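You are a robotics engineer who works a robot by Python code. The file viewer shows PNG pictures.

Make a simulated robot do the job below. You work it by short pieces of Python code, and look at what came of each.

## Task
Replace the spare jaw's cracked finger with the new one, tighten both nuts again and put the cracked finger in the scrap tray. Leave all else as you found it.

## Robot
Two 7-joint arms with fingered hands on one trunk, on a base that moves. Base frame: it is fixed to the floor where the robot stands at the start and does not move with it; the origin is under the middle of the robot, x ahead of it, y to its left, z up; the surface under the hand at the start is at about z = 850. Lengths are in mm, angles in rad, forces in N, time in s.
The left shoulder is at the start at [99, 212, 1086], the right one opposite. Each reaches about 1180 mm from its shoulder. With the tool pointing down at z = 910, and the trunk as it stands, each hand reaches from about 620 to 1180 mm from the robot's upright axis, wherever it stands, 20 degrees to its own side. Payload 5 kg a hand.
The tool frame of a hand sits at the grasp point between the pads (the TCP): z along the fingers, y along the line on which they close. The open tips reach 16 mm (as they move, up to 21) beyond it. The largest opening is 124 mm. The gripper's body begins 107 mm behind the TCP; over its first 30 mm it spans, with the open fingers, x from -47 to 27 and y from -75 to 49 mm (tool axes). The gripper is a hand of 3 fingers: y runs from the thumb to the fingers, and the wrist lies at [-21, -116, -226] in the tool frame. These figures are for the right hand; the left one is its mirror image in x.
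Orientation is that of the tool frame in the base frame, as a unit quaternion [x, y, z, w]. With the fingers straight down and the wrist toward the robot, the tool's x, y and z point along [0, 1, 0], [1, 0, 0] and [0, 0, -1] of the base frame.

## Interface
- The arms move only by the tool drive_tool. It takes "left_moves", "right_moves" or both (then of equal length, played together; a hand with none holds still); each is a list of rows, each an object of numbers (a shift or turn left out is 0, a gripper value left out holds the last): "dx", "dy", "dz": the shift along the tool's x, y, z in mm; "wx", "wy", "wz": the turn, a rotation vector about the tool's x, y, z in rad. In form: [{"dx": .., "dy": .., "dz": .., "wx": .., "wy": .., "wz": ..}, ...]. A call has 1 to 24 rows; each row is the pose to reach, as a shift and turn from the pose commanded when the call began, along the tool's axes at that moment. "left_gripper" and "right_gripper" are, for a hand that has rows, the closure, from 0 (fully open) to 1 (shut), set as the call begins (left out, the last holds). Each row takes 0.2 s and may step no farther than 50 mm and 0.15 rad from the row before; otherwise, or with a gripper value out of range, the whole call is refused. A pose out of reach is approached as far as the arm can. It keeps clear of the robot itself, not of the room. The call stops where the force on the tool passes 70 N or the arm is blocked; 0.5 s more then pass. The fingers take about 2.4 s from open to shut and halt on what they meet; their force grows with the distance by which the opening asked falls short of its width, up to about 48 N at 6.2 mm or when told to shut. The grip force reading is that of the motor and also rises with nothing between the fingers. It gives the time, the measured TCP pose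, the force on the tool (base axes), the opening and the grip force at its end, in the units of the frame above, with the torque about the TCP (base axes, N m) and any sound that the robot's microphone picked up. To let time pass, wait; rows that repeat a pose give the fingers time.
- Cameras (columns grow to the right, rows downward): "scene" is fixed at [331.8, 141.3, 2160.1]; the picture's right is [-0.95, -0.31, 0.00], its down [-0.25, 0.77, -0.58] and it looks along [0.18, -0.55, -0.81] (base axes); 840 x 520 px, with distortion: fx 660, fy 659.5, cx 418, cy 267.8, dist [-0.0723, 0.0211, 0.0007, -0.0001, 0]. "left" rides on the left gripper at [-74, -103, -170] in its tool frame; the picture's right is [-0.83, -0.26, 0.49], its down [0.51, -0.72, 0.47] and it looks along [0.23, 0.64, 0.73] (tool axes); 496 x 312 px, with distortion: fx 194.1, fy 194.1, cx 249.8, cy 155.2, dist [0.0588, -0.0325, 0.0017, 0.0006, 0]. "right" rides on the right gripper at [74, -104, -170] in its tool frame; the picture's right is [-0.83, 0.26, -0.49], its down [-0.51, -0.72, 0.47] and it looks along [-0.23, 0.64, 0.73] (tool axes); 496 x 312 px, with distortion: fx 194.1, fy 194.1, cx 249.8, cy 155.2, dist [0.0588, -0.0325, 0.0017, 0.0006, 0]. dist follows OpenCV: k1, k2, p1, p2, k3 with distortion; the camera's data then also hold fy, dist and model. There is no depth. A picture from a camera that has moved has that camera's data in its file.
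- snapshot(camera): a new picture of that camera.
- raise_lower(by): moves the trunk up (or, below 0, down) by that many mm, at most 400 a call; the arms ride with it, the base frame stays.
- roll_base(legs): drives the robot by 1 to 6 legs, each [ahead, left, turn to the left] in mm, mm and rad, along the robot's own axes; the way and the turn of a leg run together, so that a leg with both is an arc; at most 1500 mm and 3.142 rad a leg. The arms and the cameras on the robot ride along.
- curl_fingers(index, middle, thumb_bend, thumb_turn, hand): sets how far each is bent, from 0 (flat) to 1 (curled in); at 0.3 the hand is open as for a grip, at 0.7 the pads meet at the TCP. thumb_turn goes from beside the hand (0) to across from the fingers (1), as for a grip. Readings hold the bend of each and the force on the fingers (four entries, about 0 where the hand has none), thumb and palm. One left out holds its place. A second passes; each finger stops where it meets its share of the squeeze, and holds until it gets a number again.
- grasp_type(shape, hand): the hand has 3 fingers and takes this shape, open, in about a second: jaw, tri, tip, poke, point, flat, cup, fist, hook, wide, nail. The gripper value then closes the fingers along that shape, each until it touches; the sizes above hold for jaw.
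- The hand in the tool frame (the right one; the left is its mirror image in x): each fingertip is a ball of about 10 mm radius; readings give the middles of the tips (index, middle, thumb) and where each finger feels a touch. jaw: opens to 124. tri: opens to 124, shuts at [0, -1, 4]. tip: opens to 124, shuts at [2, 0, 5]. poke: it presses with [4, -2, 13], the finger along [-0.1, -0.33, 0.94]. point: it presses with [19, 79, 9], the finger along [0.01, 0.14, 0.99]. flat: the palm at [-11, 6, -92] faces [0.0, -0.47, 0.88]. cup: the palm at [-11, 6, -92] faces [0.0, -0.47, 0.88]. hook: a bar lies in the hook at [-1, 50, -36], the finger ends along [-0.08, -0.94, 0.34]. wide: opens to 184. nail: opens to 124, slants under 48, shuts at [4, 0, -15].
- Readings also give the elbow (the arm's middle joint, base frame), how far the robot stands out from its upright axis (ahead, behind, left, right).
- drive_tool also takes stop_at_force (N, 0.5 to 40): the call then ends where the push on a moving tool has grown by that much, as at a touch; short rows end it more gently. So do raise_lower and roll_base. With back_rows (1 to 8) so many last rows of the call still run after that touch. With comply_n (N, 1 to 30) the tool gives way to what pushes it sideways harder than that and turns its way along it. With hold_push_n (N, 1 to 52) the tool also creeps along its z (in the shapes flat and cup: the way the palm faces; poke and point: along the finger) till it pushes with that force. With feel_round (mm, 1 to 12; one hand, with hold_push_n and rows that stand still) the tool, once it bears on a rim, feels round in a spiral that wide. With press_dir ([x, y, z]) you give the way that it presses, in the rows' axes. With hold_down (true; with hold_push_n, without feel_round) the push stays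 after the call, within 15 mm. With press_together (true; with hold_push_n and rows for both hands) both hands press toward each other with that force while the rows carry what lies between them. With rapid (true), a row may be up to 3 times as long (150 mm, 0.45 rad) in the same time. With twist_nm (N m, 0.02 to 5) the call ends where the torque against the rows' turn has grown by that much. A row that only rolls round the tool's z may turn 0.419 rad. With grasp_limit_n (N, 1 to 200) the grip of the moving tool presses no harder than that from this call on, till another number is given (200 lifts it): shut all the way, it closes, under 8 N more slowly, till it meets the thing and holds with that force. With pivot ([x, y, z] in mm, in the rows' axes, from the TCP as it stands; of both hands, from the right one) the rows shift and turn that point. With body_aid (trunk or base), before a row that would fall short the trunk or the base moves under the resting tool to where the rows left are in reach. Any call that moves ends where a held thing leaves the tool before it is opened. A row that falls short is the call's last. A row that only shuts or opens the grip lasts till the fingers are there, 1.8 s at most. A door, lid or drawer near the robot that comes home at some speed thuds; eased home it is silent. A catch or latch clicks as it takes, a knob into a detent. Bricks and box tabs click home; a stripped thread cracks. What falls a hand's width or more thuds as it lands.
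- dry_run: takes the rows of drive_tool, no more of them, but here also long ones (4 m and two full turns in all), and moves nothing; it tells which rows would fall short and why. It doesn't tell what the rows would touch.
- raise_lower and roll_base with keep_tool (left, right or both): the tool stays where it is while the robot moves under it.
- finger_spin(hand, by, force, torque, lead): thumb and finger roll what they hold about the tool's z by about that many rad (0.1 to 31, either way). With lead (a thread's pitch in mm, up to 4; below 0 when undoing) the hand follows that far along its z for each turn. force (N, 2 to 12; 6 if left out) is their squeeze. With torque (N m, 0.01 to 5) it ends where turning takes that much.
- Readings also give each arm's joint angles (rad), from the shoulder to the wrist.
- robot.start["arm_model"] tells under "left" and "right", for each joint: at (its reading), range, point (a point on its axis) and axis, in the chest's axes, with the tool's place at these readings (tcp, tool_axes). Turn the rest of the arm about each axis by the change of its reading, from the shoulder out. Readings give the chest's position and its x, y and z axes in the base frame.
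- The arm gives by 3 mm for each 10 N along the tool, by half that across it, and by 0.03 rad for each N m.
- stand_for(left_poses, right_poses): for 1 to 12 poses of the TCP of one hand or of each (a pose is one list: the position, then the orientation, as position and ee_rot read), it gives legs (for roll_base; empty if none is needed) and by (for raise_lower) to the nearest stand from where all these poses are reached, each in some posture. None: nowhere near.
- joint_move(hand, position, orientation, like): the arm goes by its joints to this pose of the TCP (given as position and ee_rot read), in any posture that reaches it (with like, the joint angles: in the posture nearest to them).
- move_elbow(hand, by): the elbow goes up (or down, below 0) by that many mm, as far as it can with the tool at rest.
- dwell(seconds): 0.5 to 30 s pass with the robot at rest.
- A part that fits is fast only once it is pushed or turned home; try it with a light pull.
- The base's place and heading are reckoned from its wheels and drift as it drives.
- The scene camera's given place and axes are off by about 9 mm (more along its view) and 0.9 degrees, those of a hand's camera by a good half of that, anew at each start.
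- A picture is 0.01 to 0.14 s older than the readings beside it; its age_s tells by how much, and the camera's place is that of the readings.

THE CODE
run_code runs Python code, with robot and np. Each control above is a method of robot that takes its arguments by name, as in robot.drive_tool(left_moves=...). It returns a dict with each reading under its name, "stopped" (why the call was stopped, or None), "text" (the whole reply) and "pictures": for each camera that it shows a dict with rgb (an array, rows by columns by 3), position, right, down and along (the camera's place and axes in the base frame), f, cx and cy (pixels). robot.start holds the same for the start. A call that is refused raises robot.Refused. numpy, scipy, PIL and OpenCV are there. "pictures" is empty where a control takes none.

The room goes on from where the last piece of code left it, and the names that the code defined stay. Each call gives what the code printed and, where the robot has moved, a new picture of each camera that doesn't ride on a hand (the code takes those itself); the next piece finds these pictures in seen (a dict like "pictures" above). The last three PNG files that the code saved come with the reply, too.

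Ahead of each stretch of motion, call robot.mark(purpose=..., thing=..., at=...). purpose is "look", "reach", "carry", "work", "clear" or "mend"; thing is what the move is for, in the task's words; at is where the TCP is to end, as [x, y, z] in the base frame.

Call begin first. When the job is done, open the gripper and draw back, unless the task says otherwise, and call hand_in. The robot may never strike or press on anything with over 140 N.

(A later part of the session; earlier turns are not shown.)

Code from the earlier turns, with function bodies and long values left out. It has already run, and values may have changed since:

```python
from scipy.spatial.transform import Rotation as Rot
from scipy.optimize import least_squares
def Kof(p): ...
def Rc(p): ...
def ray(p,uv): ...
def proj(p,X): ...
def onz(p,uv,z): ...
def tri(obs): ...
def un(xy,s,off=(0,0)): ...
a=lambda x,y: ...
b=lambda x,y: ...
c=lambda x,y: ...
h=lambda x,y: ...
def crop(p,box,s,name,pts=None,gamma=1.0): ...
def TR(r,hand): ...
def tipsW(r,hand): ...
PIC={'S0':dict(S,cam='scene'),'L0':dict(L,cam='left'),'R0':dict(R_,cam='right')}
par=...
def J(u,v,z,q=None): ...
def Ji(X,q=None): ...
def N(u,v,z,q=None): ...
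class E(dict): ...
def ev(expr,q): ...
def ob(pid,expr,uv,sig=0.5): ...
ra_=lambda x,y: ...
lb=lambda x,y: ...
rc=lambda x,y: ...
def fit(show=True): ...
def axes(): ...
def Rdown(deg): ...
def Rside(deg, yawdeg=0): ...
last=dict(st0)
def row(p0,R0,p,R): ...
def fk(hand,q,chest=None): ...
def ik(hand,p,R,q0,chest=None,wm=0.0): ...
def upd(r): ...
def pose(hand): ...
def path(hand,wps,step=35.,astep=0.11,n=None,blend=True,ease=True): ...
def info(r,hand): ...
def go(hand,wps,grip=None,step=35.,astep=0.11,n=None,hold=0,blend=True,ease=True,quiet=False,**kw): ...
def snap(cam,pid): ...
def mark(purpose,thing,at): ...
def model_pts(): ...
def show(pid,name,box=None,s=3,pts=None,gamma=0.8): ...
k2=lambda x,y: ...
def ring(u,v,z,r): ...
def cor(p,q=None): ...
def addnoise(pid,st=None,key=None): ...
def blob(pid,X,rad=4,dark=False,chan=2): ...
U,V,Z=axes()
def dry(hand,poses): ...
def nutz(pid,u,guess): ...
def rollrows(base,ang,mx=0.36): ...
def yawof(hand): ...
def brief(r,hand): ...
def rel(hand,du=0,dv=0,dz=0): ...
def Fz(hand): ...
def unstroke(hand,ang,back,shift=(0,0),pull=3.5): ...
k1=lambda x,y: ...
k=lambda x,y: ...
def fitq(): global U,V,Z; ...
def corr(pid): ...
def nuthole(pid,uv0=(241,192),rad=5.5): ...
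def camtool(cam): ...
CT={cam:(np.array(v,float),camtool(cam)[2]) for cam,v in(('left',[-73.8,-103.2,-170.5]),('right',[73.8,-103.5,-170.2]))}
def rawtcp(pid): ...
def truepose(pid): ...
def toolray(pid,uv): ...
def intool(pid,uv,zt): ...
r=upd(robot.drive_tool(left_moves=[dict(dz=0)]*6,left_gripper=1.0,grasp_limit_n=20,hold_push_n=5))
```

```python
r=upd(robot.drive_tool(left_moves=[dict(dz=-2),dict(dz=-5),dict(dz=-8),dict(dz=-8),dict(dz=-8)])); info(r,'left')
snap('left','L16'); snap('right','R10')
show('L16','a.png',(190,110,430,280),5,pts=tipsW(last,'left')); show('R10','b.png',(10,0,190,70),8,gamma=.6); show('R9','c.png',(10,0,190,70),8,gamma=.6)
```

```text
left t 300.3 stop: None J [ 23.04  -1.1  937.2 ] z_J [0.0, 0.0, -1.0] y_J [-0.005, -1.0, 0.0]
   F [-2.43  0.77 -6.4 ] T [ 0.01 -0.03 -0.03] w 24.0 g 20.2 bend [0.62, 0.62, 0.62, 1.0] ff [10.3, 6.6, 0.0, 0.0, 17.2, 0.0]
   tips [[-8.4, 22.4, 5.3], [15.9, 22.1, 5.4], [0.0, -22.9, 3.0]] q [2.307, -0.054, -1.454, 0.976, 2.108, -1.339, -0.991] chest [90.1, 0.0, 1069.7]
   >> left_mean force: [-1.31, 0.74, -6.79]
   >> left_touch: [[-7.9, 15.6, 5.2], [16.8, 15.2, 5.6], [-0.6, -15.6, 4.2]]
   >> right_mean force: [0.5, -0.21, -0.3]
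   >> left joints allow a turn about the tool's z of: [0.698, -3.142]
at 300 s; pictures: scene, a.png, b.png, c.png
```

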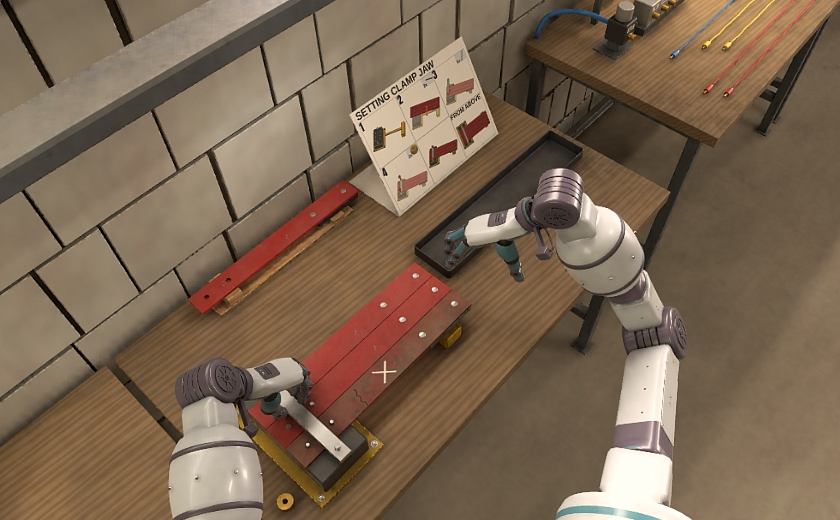

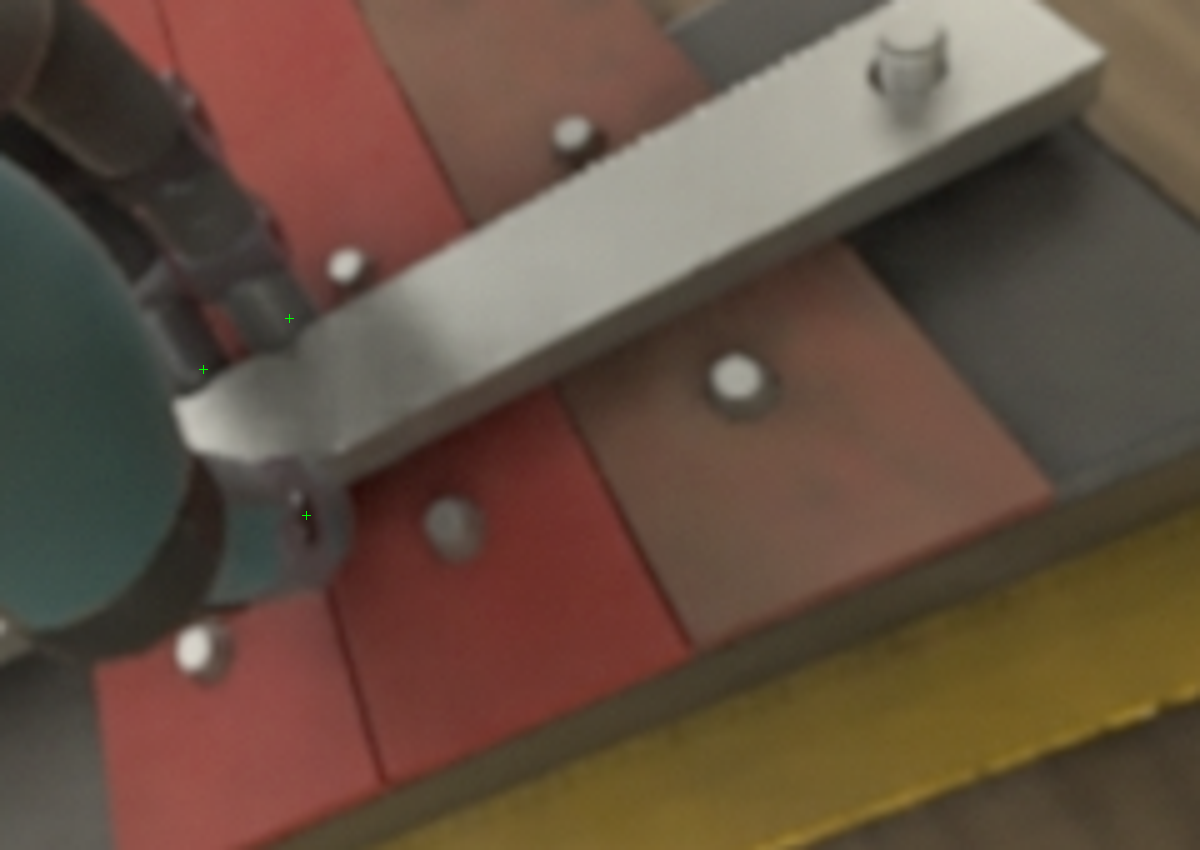

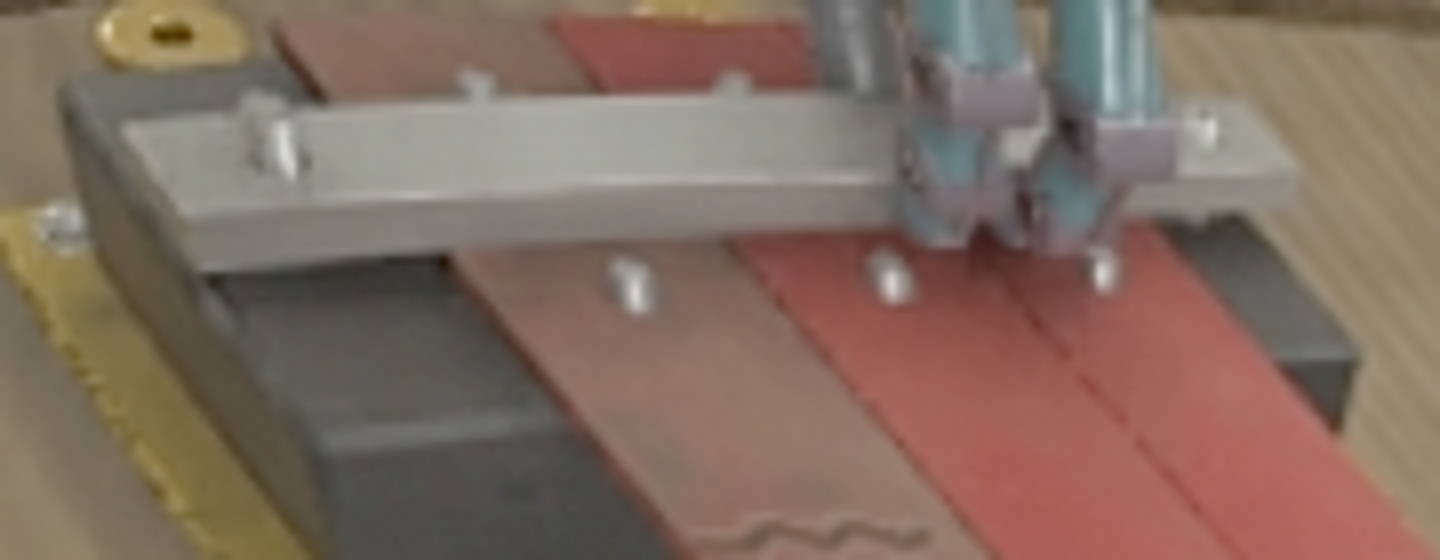

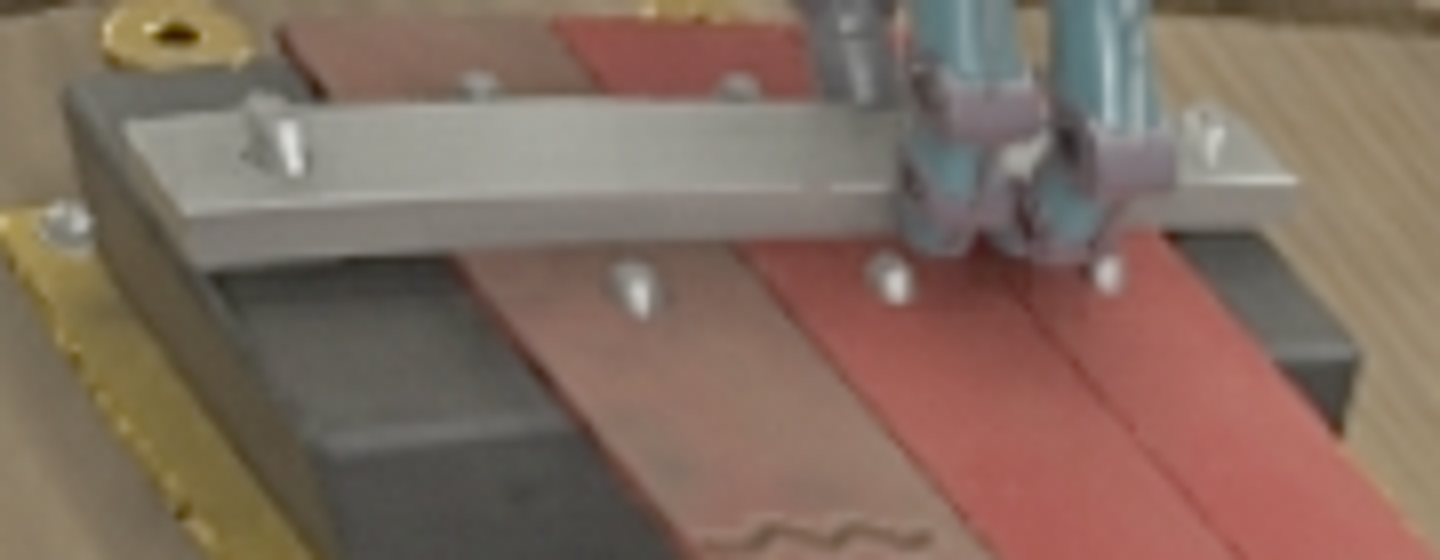

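```python
def relrot(hand,du=0,dv=0,dz=0,ru=0,rv=0,rz=0):
    R=pose(hand)[1]; d=R.T@(du*U+dv*V+dz*Z); w=R.T@(np.radians(ru)*U+np.radians(rv)*V+np.radians(rz)*Z)
    return dict(dx=float(d[0]),dy=float(d[1]),dz=float(d[2]),wx=float(w[0]),wy=float(w[1]),wz=float(w[2]))
def lin(rw,n,hold=0): return [{k:v*(i+1)/n for k,v in rw.items()} for i in range(n)]+[dict(rw)]*hold
r=upd(robot.drive_tool(left_moves=lin(relrot('left',du=-0.5,dz=4,rv=2.0),3,2),grasp_limit_n=25)); info(r,'left')
snap('left','L16'); snap('right','R10')
show('L16','a.png',(190,110,430,280),5,pts=tipsW(last,'left')); show('R10','b.png',(10,0,190,70),8,gamma=.6)
```

```text
left t 301.4 stop: None J [ 23.13   0.15 941.  ] z_J [-0.03, -0.002, -1.0] y_J [-0.001, -1.0, 0.002]
   F [ 0.27 -1.08 -7.6 ] T [-0.04 -0.1   0.04] w 22.9 g 25.8 bend [0.62, 0.62, 0.62, 1.0] ff [14.3, 8.8, 0.0, 0.1, 22.6, 0.0]
   tips [[-8.9, 21.7, 4.8], [14.8, 21.7, 4.6], [-0.2, -23.5, 4.0]] q [2.311, -0.07, -1.449, 0.941, 2.122, -1.37, -0.986] chest [89.1, 0.1, 1070.1]
   >> left_mean force: [-0.14, 0.35, -7.14]
   >> left_touch: [[-8.7, 15.0, 5.3], [15.2, 15.1, 5.5], [0.1, -14.6, 3.9]]
   >> right_mean force: [0.09, -0.14, -0.12]
   >> left joints allow a turn about the tool's z of: [0.524, -3.142]
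at 301 s; pictures: scene, a.png, b.png
```

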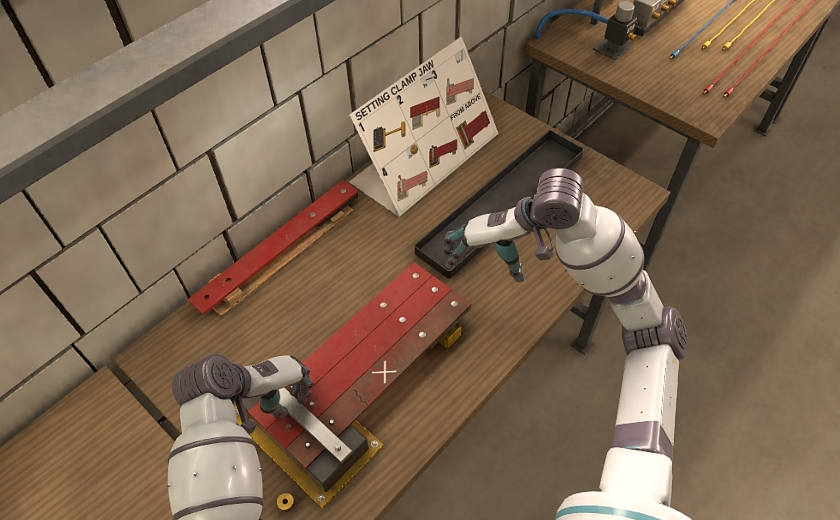

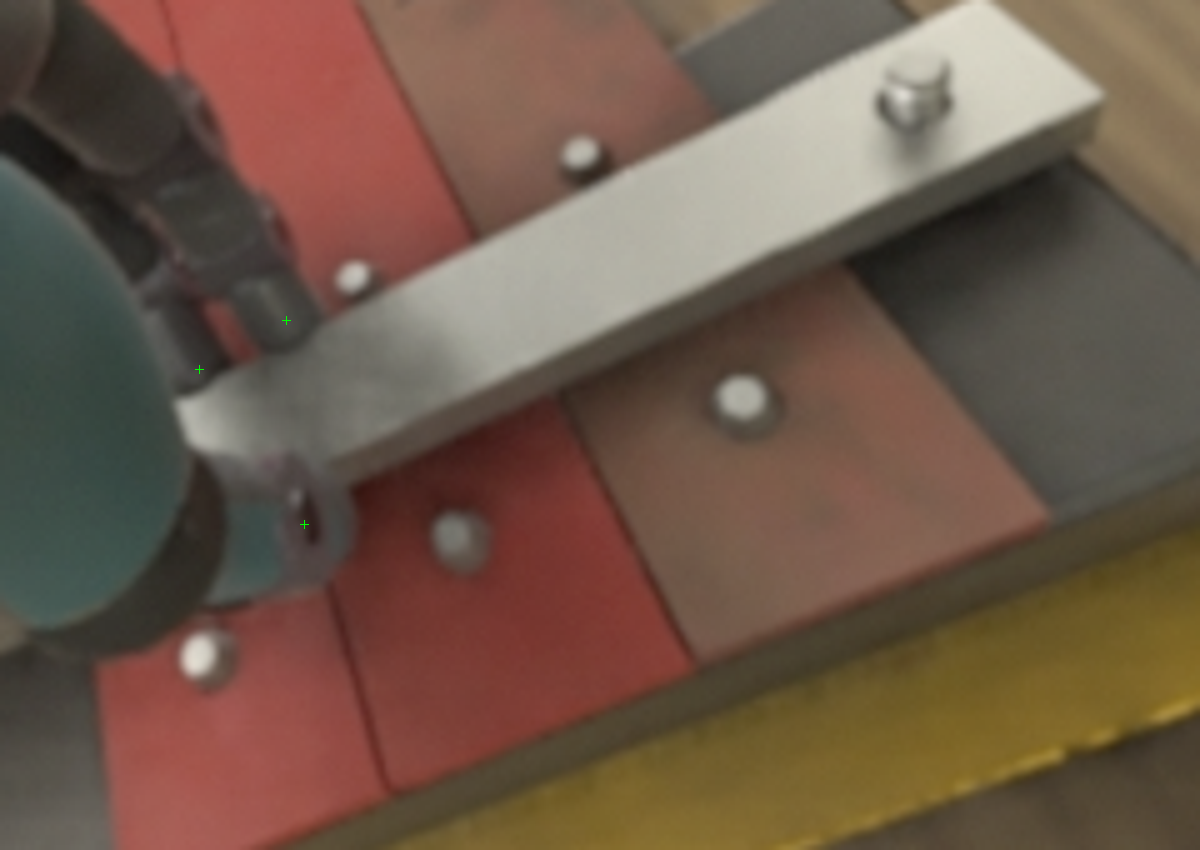

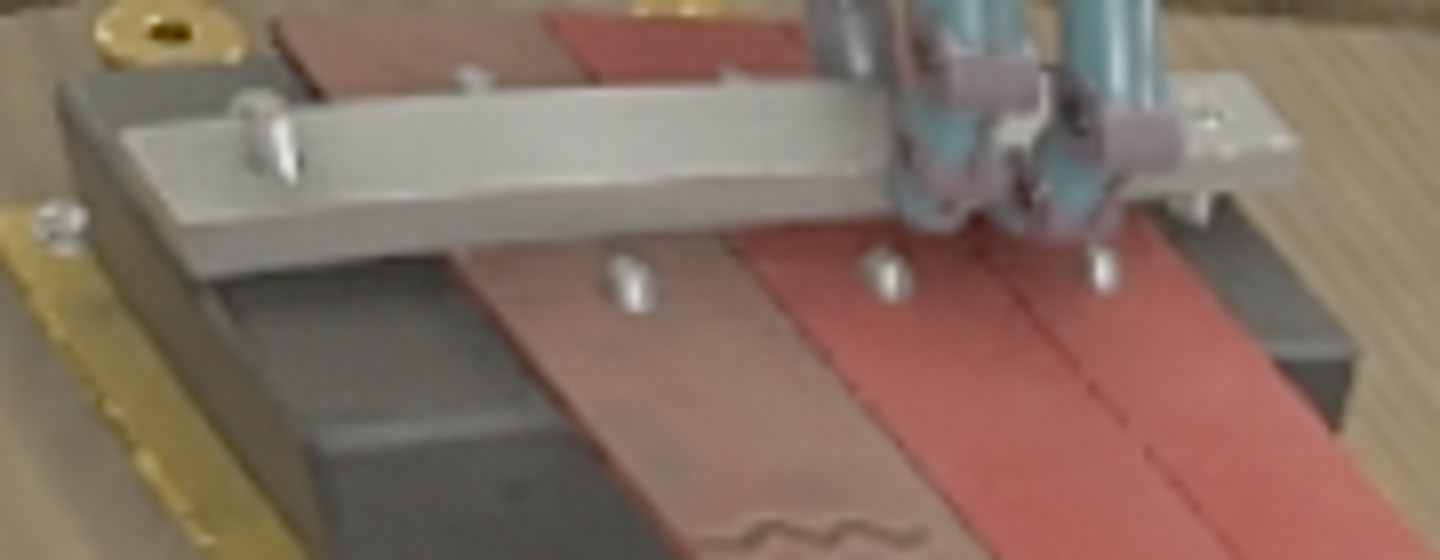

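```python
r=upd(robot.drive_tool(left_moves=lin(relrot('left',du=0,dz=1.5,rv=5.0),4,2))); info(r,'left')
snap('left','L16'); snap('right','R10')
show('L16','a.png',(190,110,430,280),5,pts=tipsW(last,'left')); show('R10','b.png',(10,0,190,70),8,gamma=.6)
```

```text
left t 302.7 stop: None J [ 23.71   0.09 943.3 ] z_J [-0.123, -0.0, -0.992] y_J [0.005, -1.0, -0.0]
   F [ 1.46 -0.55 -6.1 ] T [-0.07 -0.07  0.  ] w 22.7 g 25.3 bend [0.63, 0.62, 0.62, 1.0] ff [13.6, 8.4, 0.1, 0.1, 22.2, 0.0]
   tips [[-8.9, 21.7, 4.8], [14.8, 21.7, 4.6], [-0.2, -23.5, 4.0]] q [2.309, -0.122, -1.442, 0.826, 2.155, -1.464, -0.988] chest [89.0, 0.0, 1070.1]
   >> left_mean force: [0.4, -0.11, -6.65]
   >> left_touch: [[-9.6, 14.8, 5.7], [14.8, 14.8, 4.1], [-0.2, -15.8, 3.8]]
   >> right_mean force: [0.0, 0.23, 0.07]
   >> left joints allow a turn about the tool's z of: [0.349, -2.967]
at 303 s; pictures: scene, a.png, b.png
```

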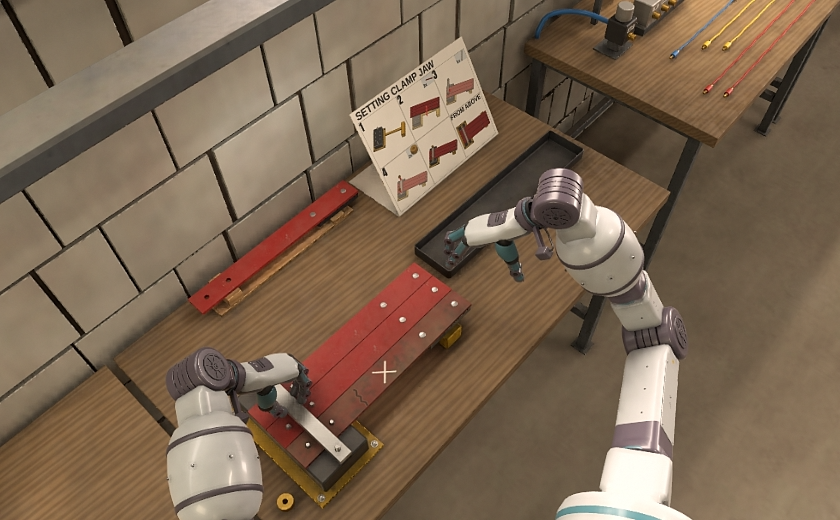

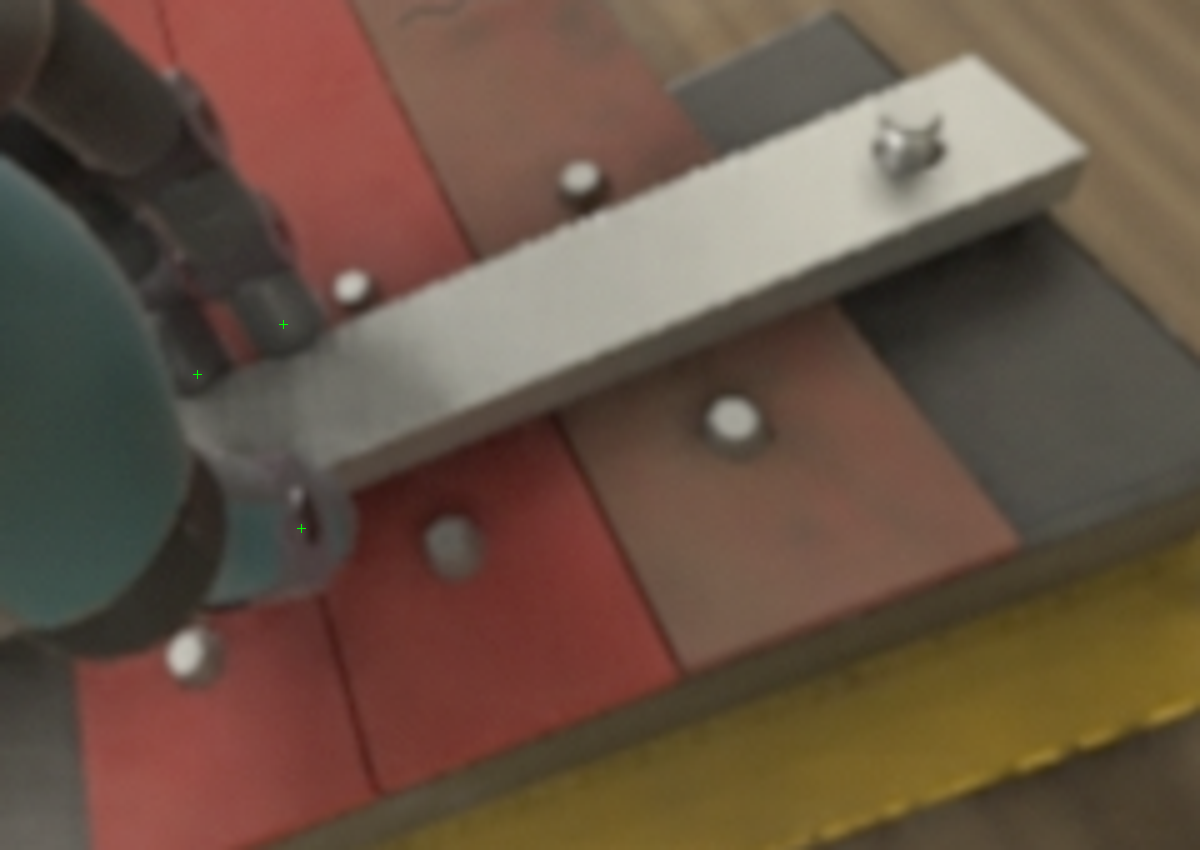

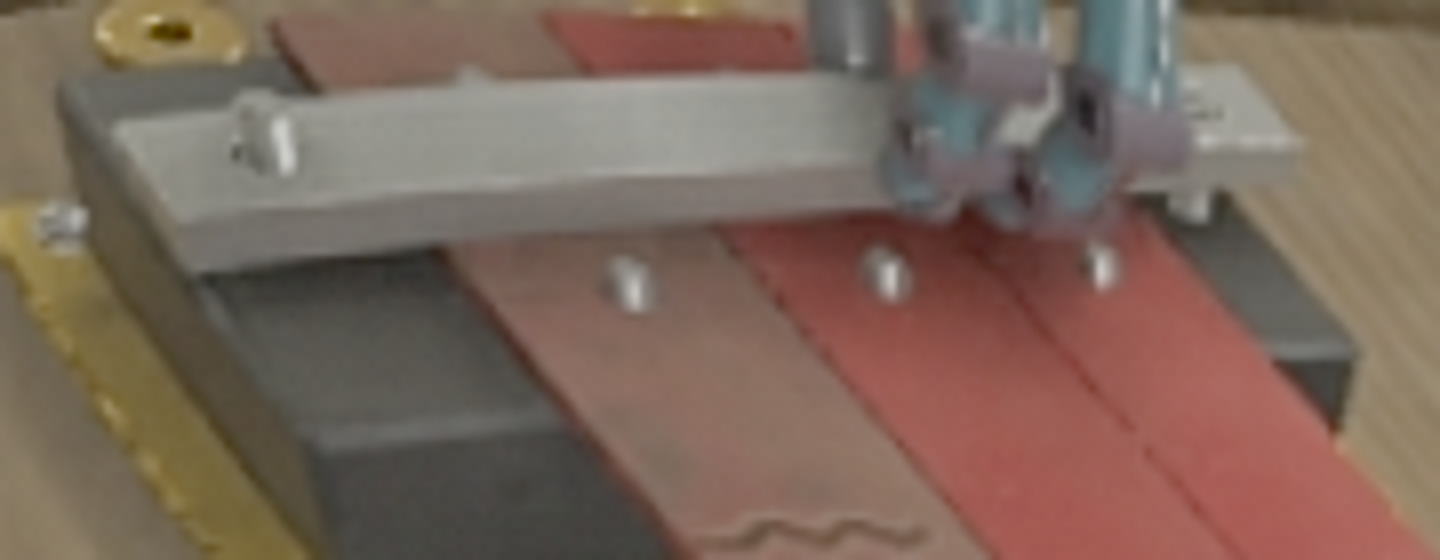

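```python
mark('mend','clamp bar',J(23,-6,949))
r=upd(robot.drive_tool(left_moves=lin(relrot('left',du=-0.8,dz=7.5,rv=-3.7),4,2))); info(r,'left')
snap('left','L16'); snap('right','R10')
show('L16','a.png',(190,110,430,280),5); show('R10','b.png',(10,0,190,70),8,gamma=.6); show('R10','c.png',(140,0,185,35),24,gamma=.6)
```

```text
left t 304.0 stop: None J [ 22.61  -0.63 950.3 ] z_J [-0.055, -0.002, -0.998] y_J [-0.001, -1.0, 0.002]
   F [-0.41 -0.07 -6.8 ] T [-0.05 -0.02  0.02] w 22.3 g 24.8 bend [0.63, 0.62, 0.62, 1.0] ff [13.6, 8.1, 0.0, 0.0, 21.8, 0.1]
   tips [[-8.9, 21.7, 4.8], [14.8, 21.7, 4.6], [-0.2, -23.5, 4.0]] q [2.314, -0.086, -1.433, 0.908, 2.128, -1.408, -0.981] chest [88.8, 0.1, 1070.1]
   >> left_mean force: [-0.77, -0.32, -6.94]
   >> left_touch: [[-8.7, 14.5, 6.8], [14.6, 15.2, 3.4], [-0.8, -15.4, 3.7]]
   >> right_mean force: [-0.22, 0.25, 0.31]
   >> left joints allow a turn about the tool's z of: [0.524, -3.142]
at 304 s; pictures: scene, a.png, b.png, c.png
```

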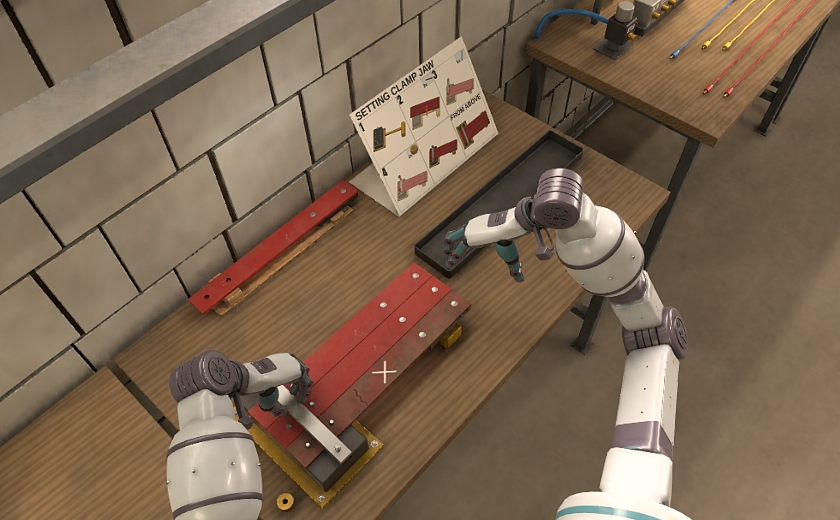

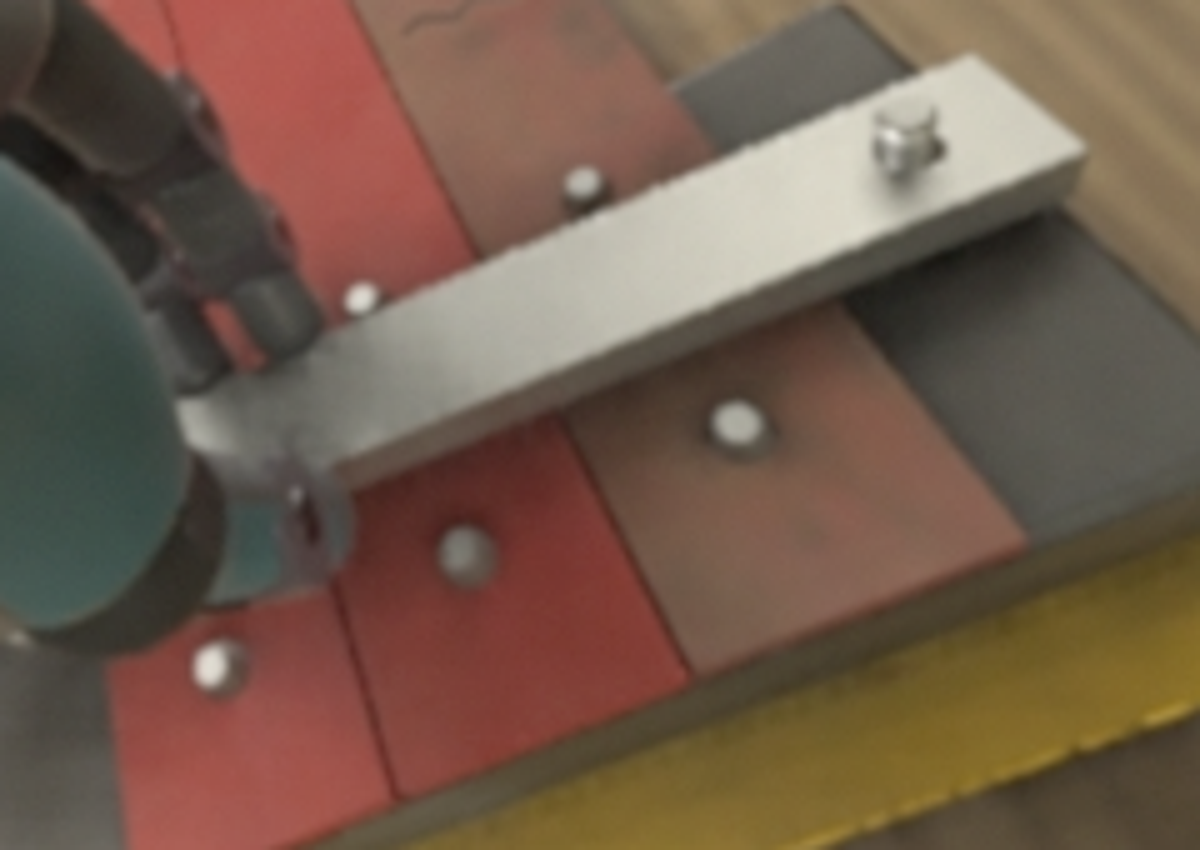

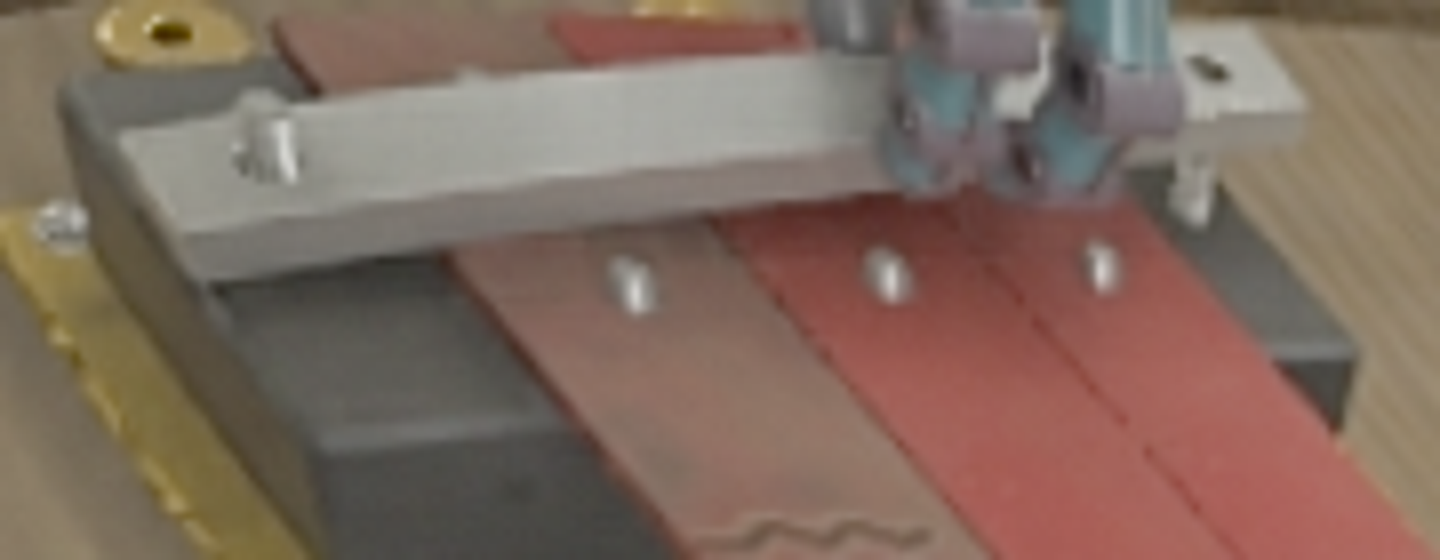

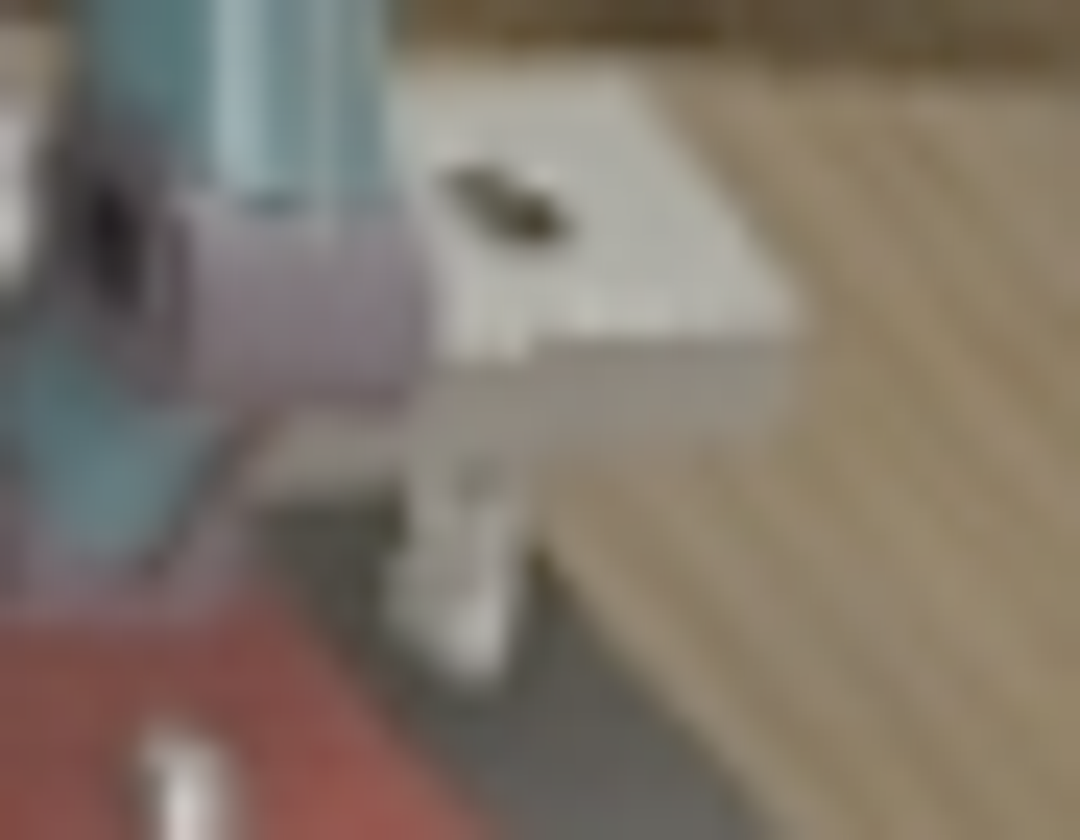

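```python
def pnp(pid,obs,sp=3.,sr=6.):
    p=PIC[pid]; addnoise(pid); k=p['nz']
    X=np.array([ev(e,par) if isinstance(e,str) else e for e,_ in obs]); UV=np.array([u for _,u in obs])
    def f(x):
        q=dict(par); q.update({f'{k}_{i}':x[i] for i in range(6)}); return np.r_[((proj(cor(p,q),X)-UV)/0.4).ravel(),x[:3]/sp,x[3:]/sr]
    r=least_squares(f,np.zeros(6),loss='soft_l1',f_scale=2); par.update({f'{k}_{i}':r.x[i] for i in range(6)})
    print(pid,'pnp',r.x,'res',np.abs(r.fun[:-6]*0.4).max().round(2))
def autoobs(pid,es,rad=5):
    out=[]
    for e in es:
        try:
            c0,d=blob(pid,ev(e,par),rad)
            if np.isfinite(c0).all() and np.linalg.norm(d)<4: out.append((e,c0))
        except Exception as ex: pass
    return out
RIV=['J(-w,ra,zr)','J(0,ra,zr)','J(w,ra,zr)','J(-w,rb,zr)','J(0,rb,zr)','J(w,rb,zr)','J(xu,xv,zf)']
k=lambda x,y:un((x,y),8,(10,0))
for pid in('R9','R10'): pnp(pid,autoobs(pid,RIV+['J(-su,-sv2,zs)','J(-w,-d,zpin)','J(0,-d,zpin)','J(w,-d,zpin)']))
def onv(pid,uv,v):
    o,d=ray(cor(PIC[pid]),uv); o=Ji(o); d=np.array([d@U,d@V,d[2]]); return o+d*(v-o[1])/d[1]
print(onv('R9',k(1298,181),-15.3),onv('R10',k(1308,107),-15.3),onv('R9',k(183,217),-15.3),onv('R10',k(176,235),-15.3),onv('R10',un((505,205),24,(140,0)),0))
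```

```text
R9 pnp [ -0.7    0.34  -1.47   5.7  -10.56   2.36] res 0.8
R10 pnp [-0.41  0.84 -1.99  4.52 -8.75  2.01] res 0.68
[133.05 -15.3  937.34] [132.79 -15.3  958.51] [-135.67  -15.3   931.99] [-136.52  -15.3   927.66] [109.94   0.   957.87]
at 304 s; pictures: none, as the robot has not moved
```

```python
k=lambda x,y:un((x,y),5,(190,110))
pnp('L16',[('J(-w,-d,zpt)',k(582,184)),('J(0,-d,zpt)',k(361,299)),('J(-w,d,zpt)',k(737,424)),('J(0,d,zpt)',k(465,553)),('J(w,d,zpt)',k(212,668)),('J(-w/2,v0,zf)',k(694,678)),('J(w/2,v0,zf)',k(398,800)),('J(-w-hw,v0,zf)',k(1030,541))]+autoobs('L16',RIV),1,2)
print(Ji(truepose('L16')[0]))
for uv in[(1088,151),(700,313),(335,462)]: print(onv('L16',k(*uv),15.3))
for uv in[(972,54),(650,190),(330,335)]: print(onv('L16',k(*uv),-15.3))
pnp('L15',[('J(-w,-d,zpt)',k(566,128)),('J(0,-d,zpt)',k(337,262)),('J(-w,d,zpt)',k(729,372)),('J(0,d,zpt)',k(441,521)),('J(w,d,zpt)',k(183,649)),('J(-w/2,v0,zf)',k(685,652)),('J(w/2,v0,zf)',k(373,783)),('J(-w-hw,v0,zf)',k(1054,489))]+autoobs('L15',RIV),1,2)
print(Ji(truepose('L15')[0]))
for uv in[(1110,44),(700,253),(325,458)]: print(onv('L15',k(*uv),15.3))
print('stud top',onv('L15',k(905,22),0),onv('L16',k(906,115),0))
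show('L16','a.png',pts=[J(112,0,943),J(-112,0,943)])
```

```text
L16 pnp [ 1.32 -1.15 -0.38  0.57 -1.84 -0.01] res 0.99
[ 23.24  -1.01 949.41]
[-133.92   15.3   930.01]
[-62.69  15.3  937.83]
[ 11.54  15.3  948.41]
[-135.05  -15.3   926.66]
[-68.36 -15.3  935.8 ]
[  5.53 -15.3  942.8 ]
L15 pnp [ 0.94 -1.71 -0.67  0.16 -1.1   1.06] res 1.2
[ 24.23  -0.16 933.81]
[-133.13   15.3   934.33]
[-65.25  15.3  935.92]
[ 13.75  15.3  933.85]
stud top [-111.39    0.    944.72] [-111.46    0.    943.  ]
at 304 s; pictures: a.png
```

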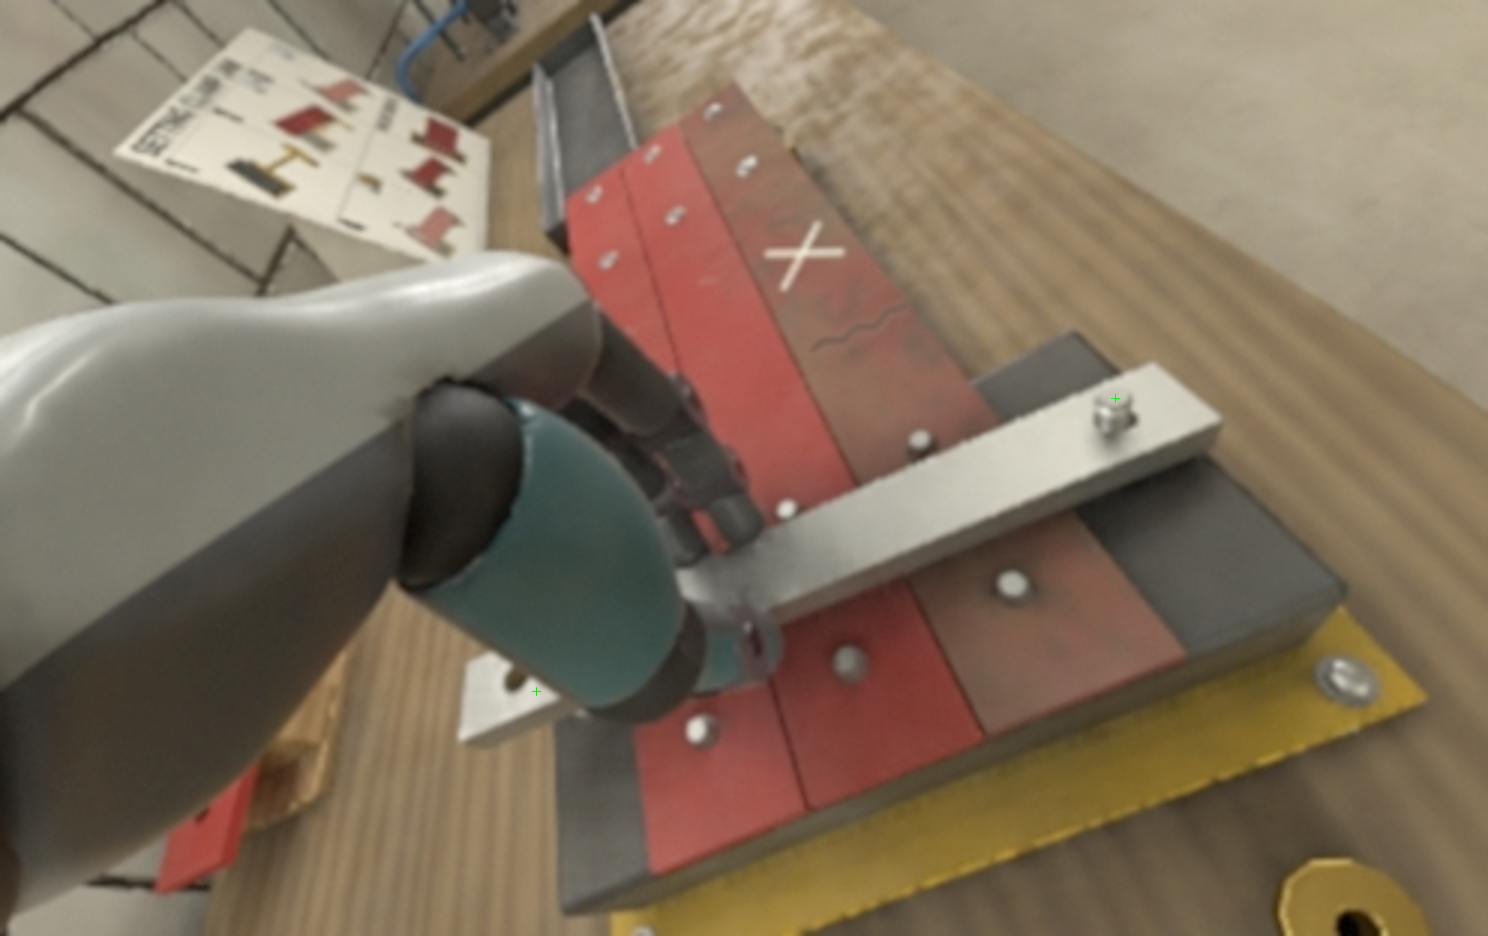

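```python
a1=relrot('left',du=-0.3,dz=2.6,rv=-1.3); a2=relrot('left',du=-0.4,dv=-6.2,dz=2.6,rv=-1.3,rz=-2.6)
rows=[a1,a1]+[{k_:a1[k_]+(a2[k_]-a1[k_])*t for k_ in a1} for t in(.33,.66,1)]
r=upd(robot.drive_tool(left_moves=rows,stop_at_force=5)); info(r,'left')
snap('left','L17'); snap('right','R11')
show('L17','a.png',(130,100,430,280),5,pts=[J(112,0,944),J(-112,0,944)]); show('R11','c.png',(140,0,185,35),24,gamma=.6)
```

```text
left t 305.4 stop: stopped in row 5 (left hand): the held thing left the tool; the commanded pose is now the measured one J [ 21.96  -1.14 958.6 ] z_J [-0.032, -0.005, -0.999] y_J [-0.017, -1.0, 0.005]
   F [-0.71  0.12 -0.4 ] T [-0.03 -0.01 -0.06] w 4.4 g 0.0 bend [0.66, 0.68, 0.69, 1.0] ff [0.0, 0.0, 0.0, 0.0, 0.0, 0.0]
   tips [[-8.3, 14.3, 5.2], [15.6, 13.3, 5.0], [0.3, -11.5, 3.1]] q [2.318, -0.082, -1.433, 0.915, 2.131, -1.398, -1.002] chest [87.3, -0.2, 1073.9]
   >> left joints allow a turn about the tool's z of: [0.524, -3.142]
   >> stopped in row 5 (left hand): the held thing left the tool; the commanded pose is now the measured one
at 305 s; pictures: scene, a.png, c.png
```

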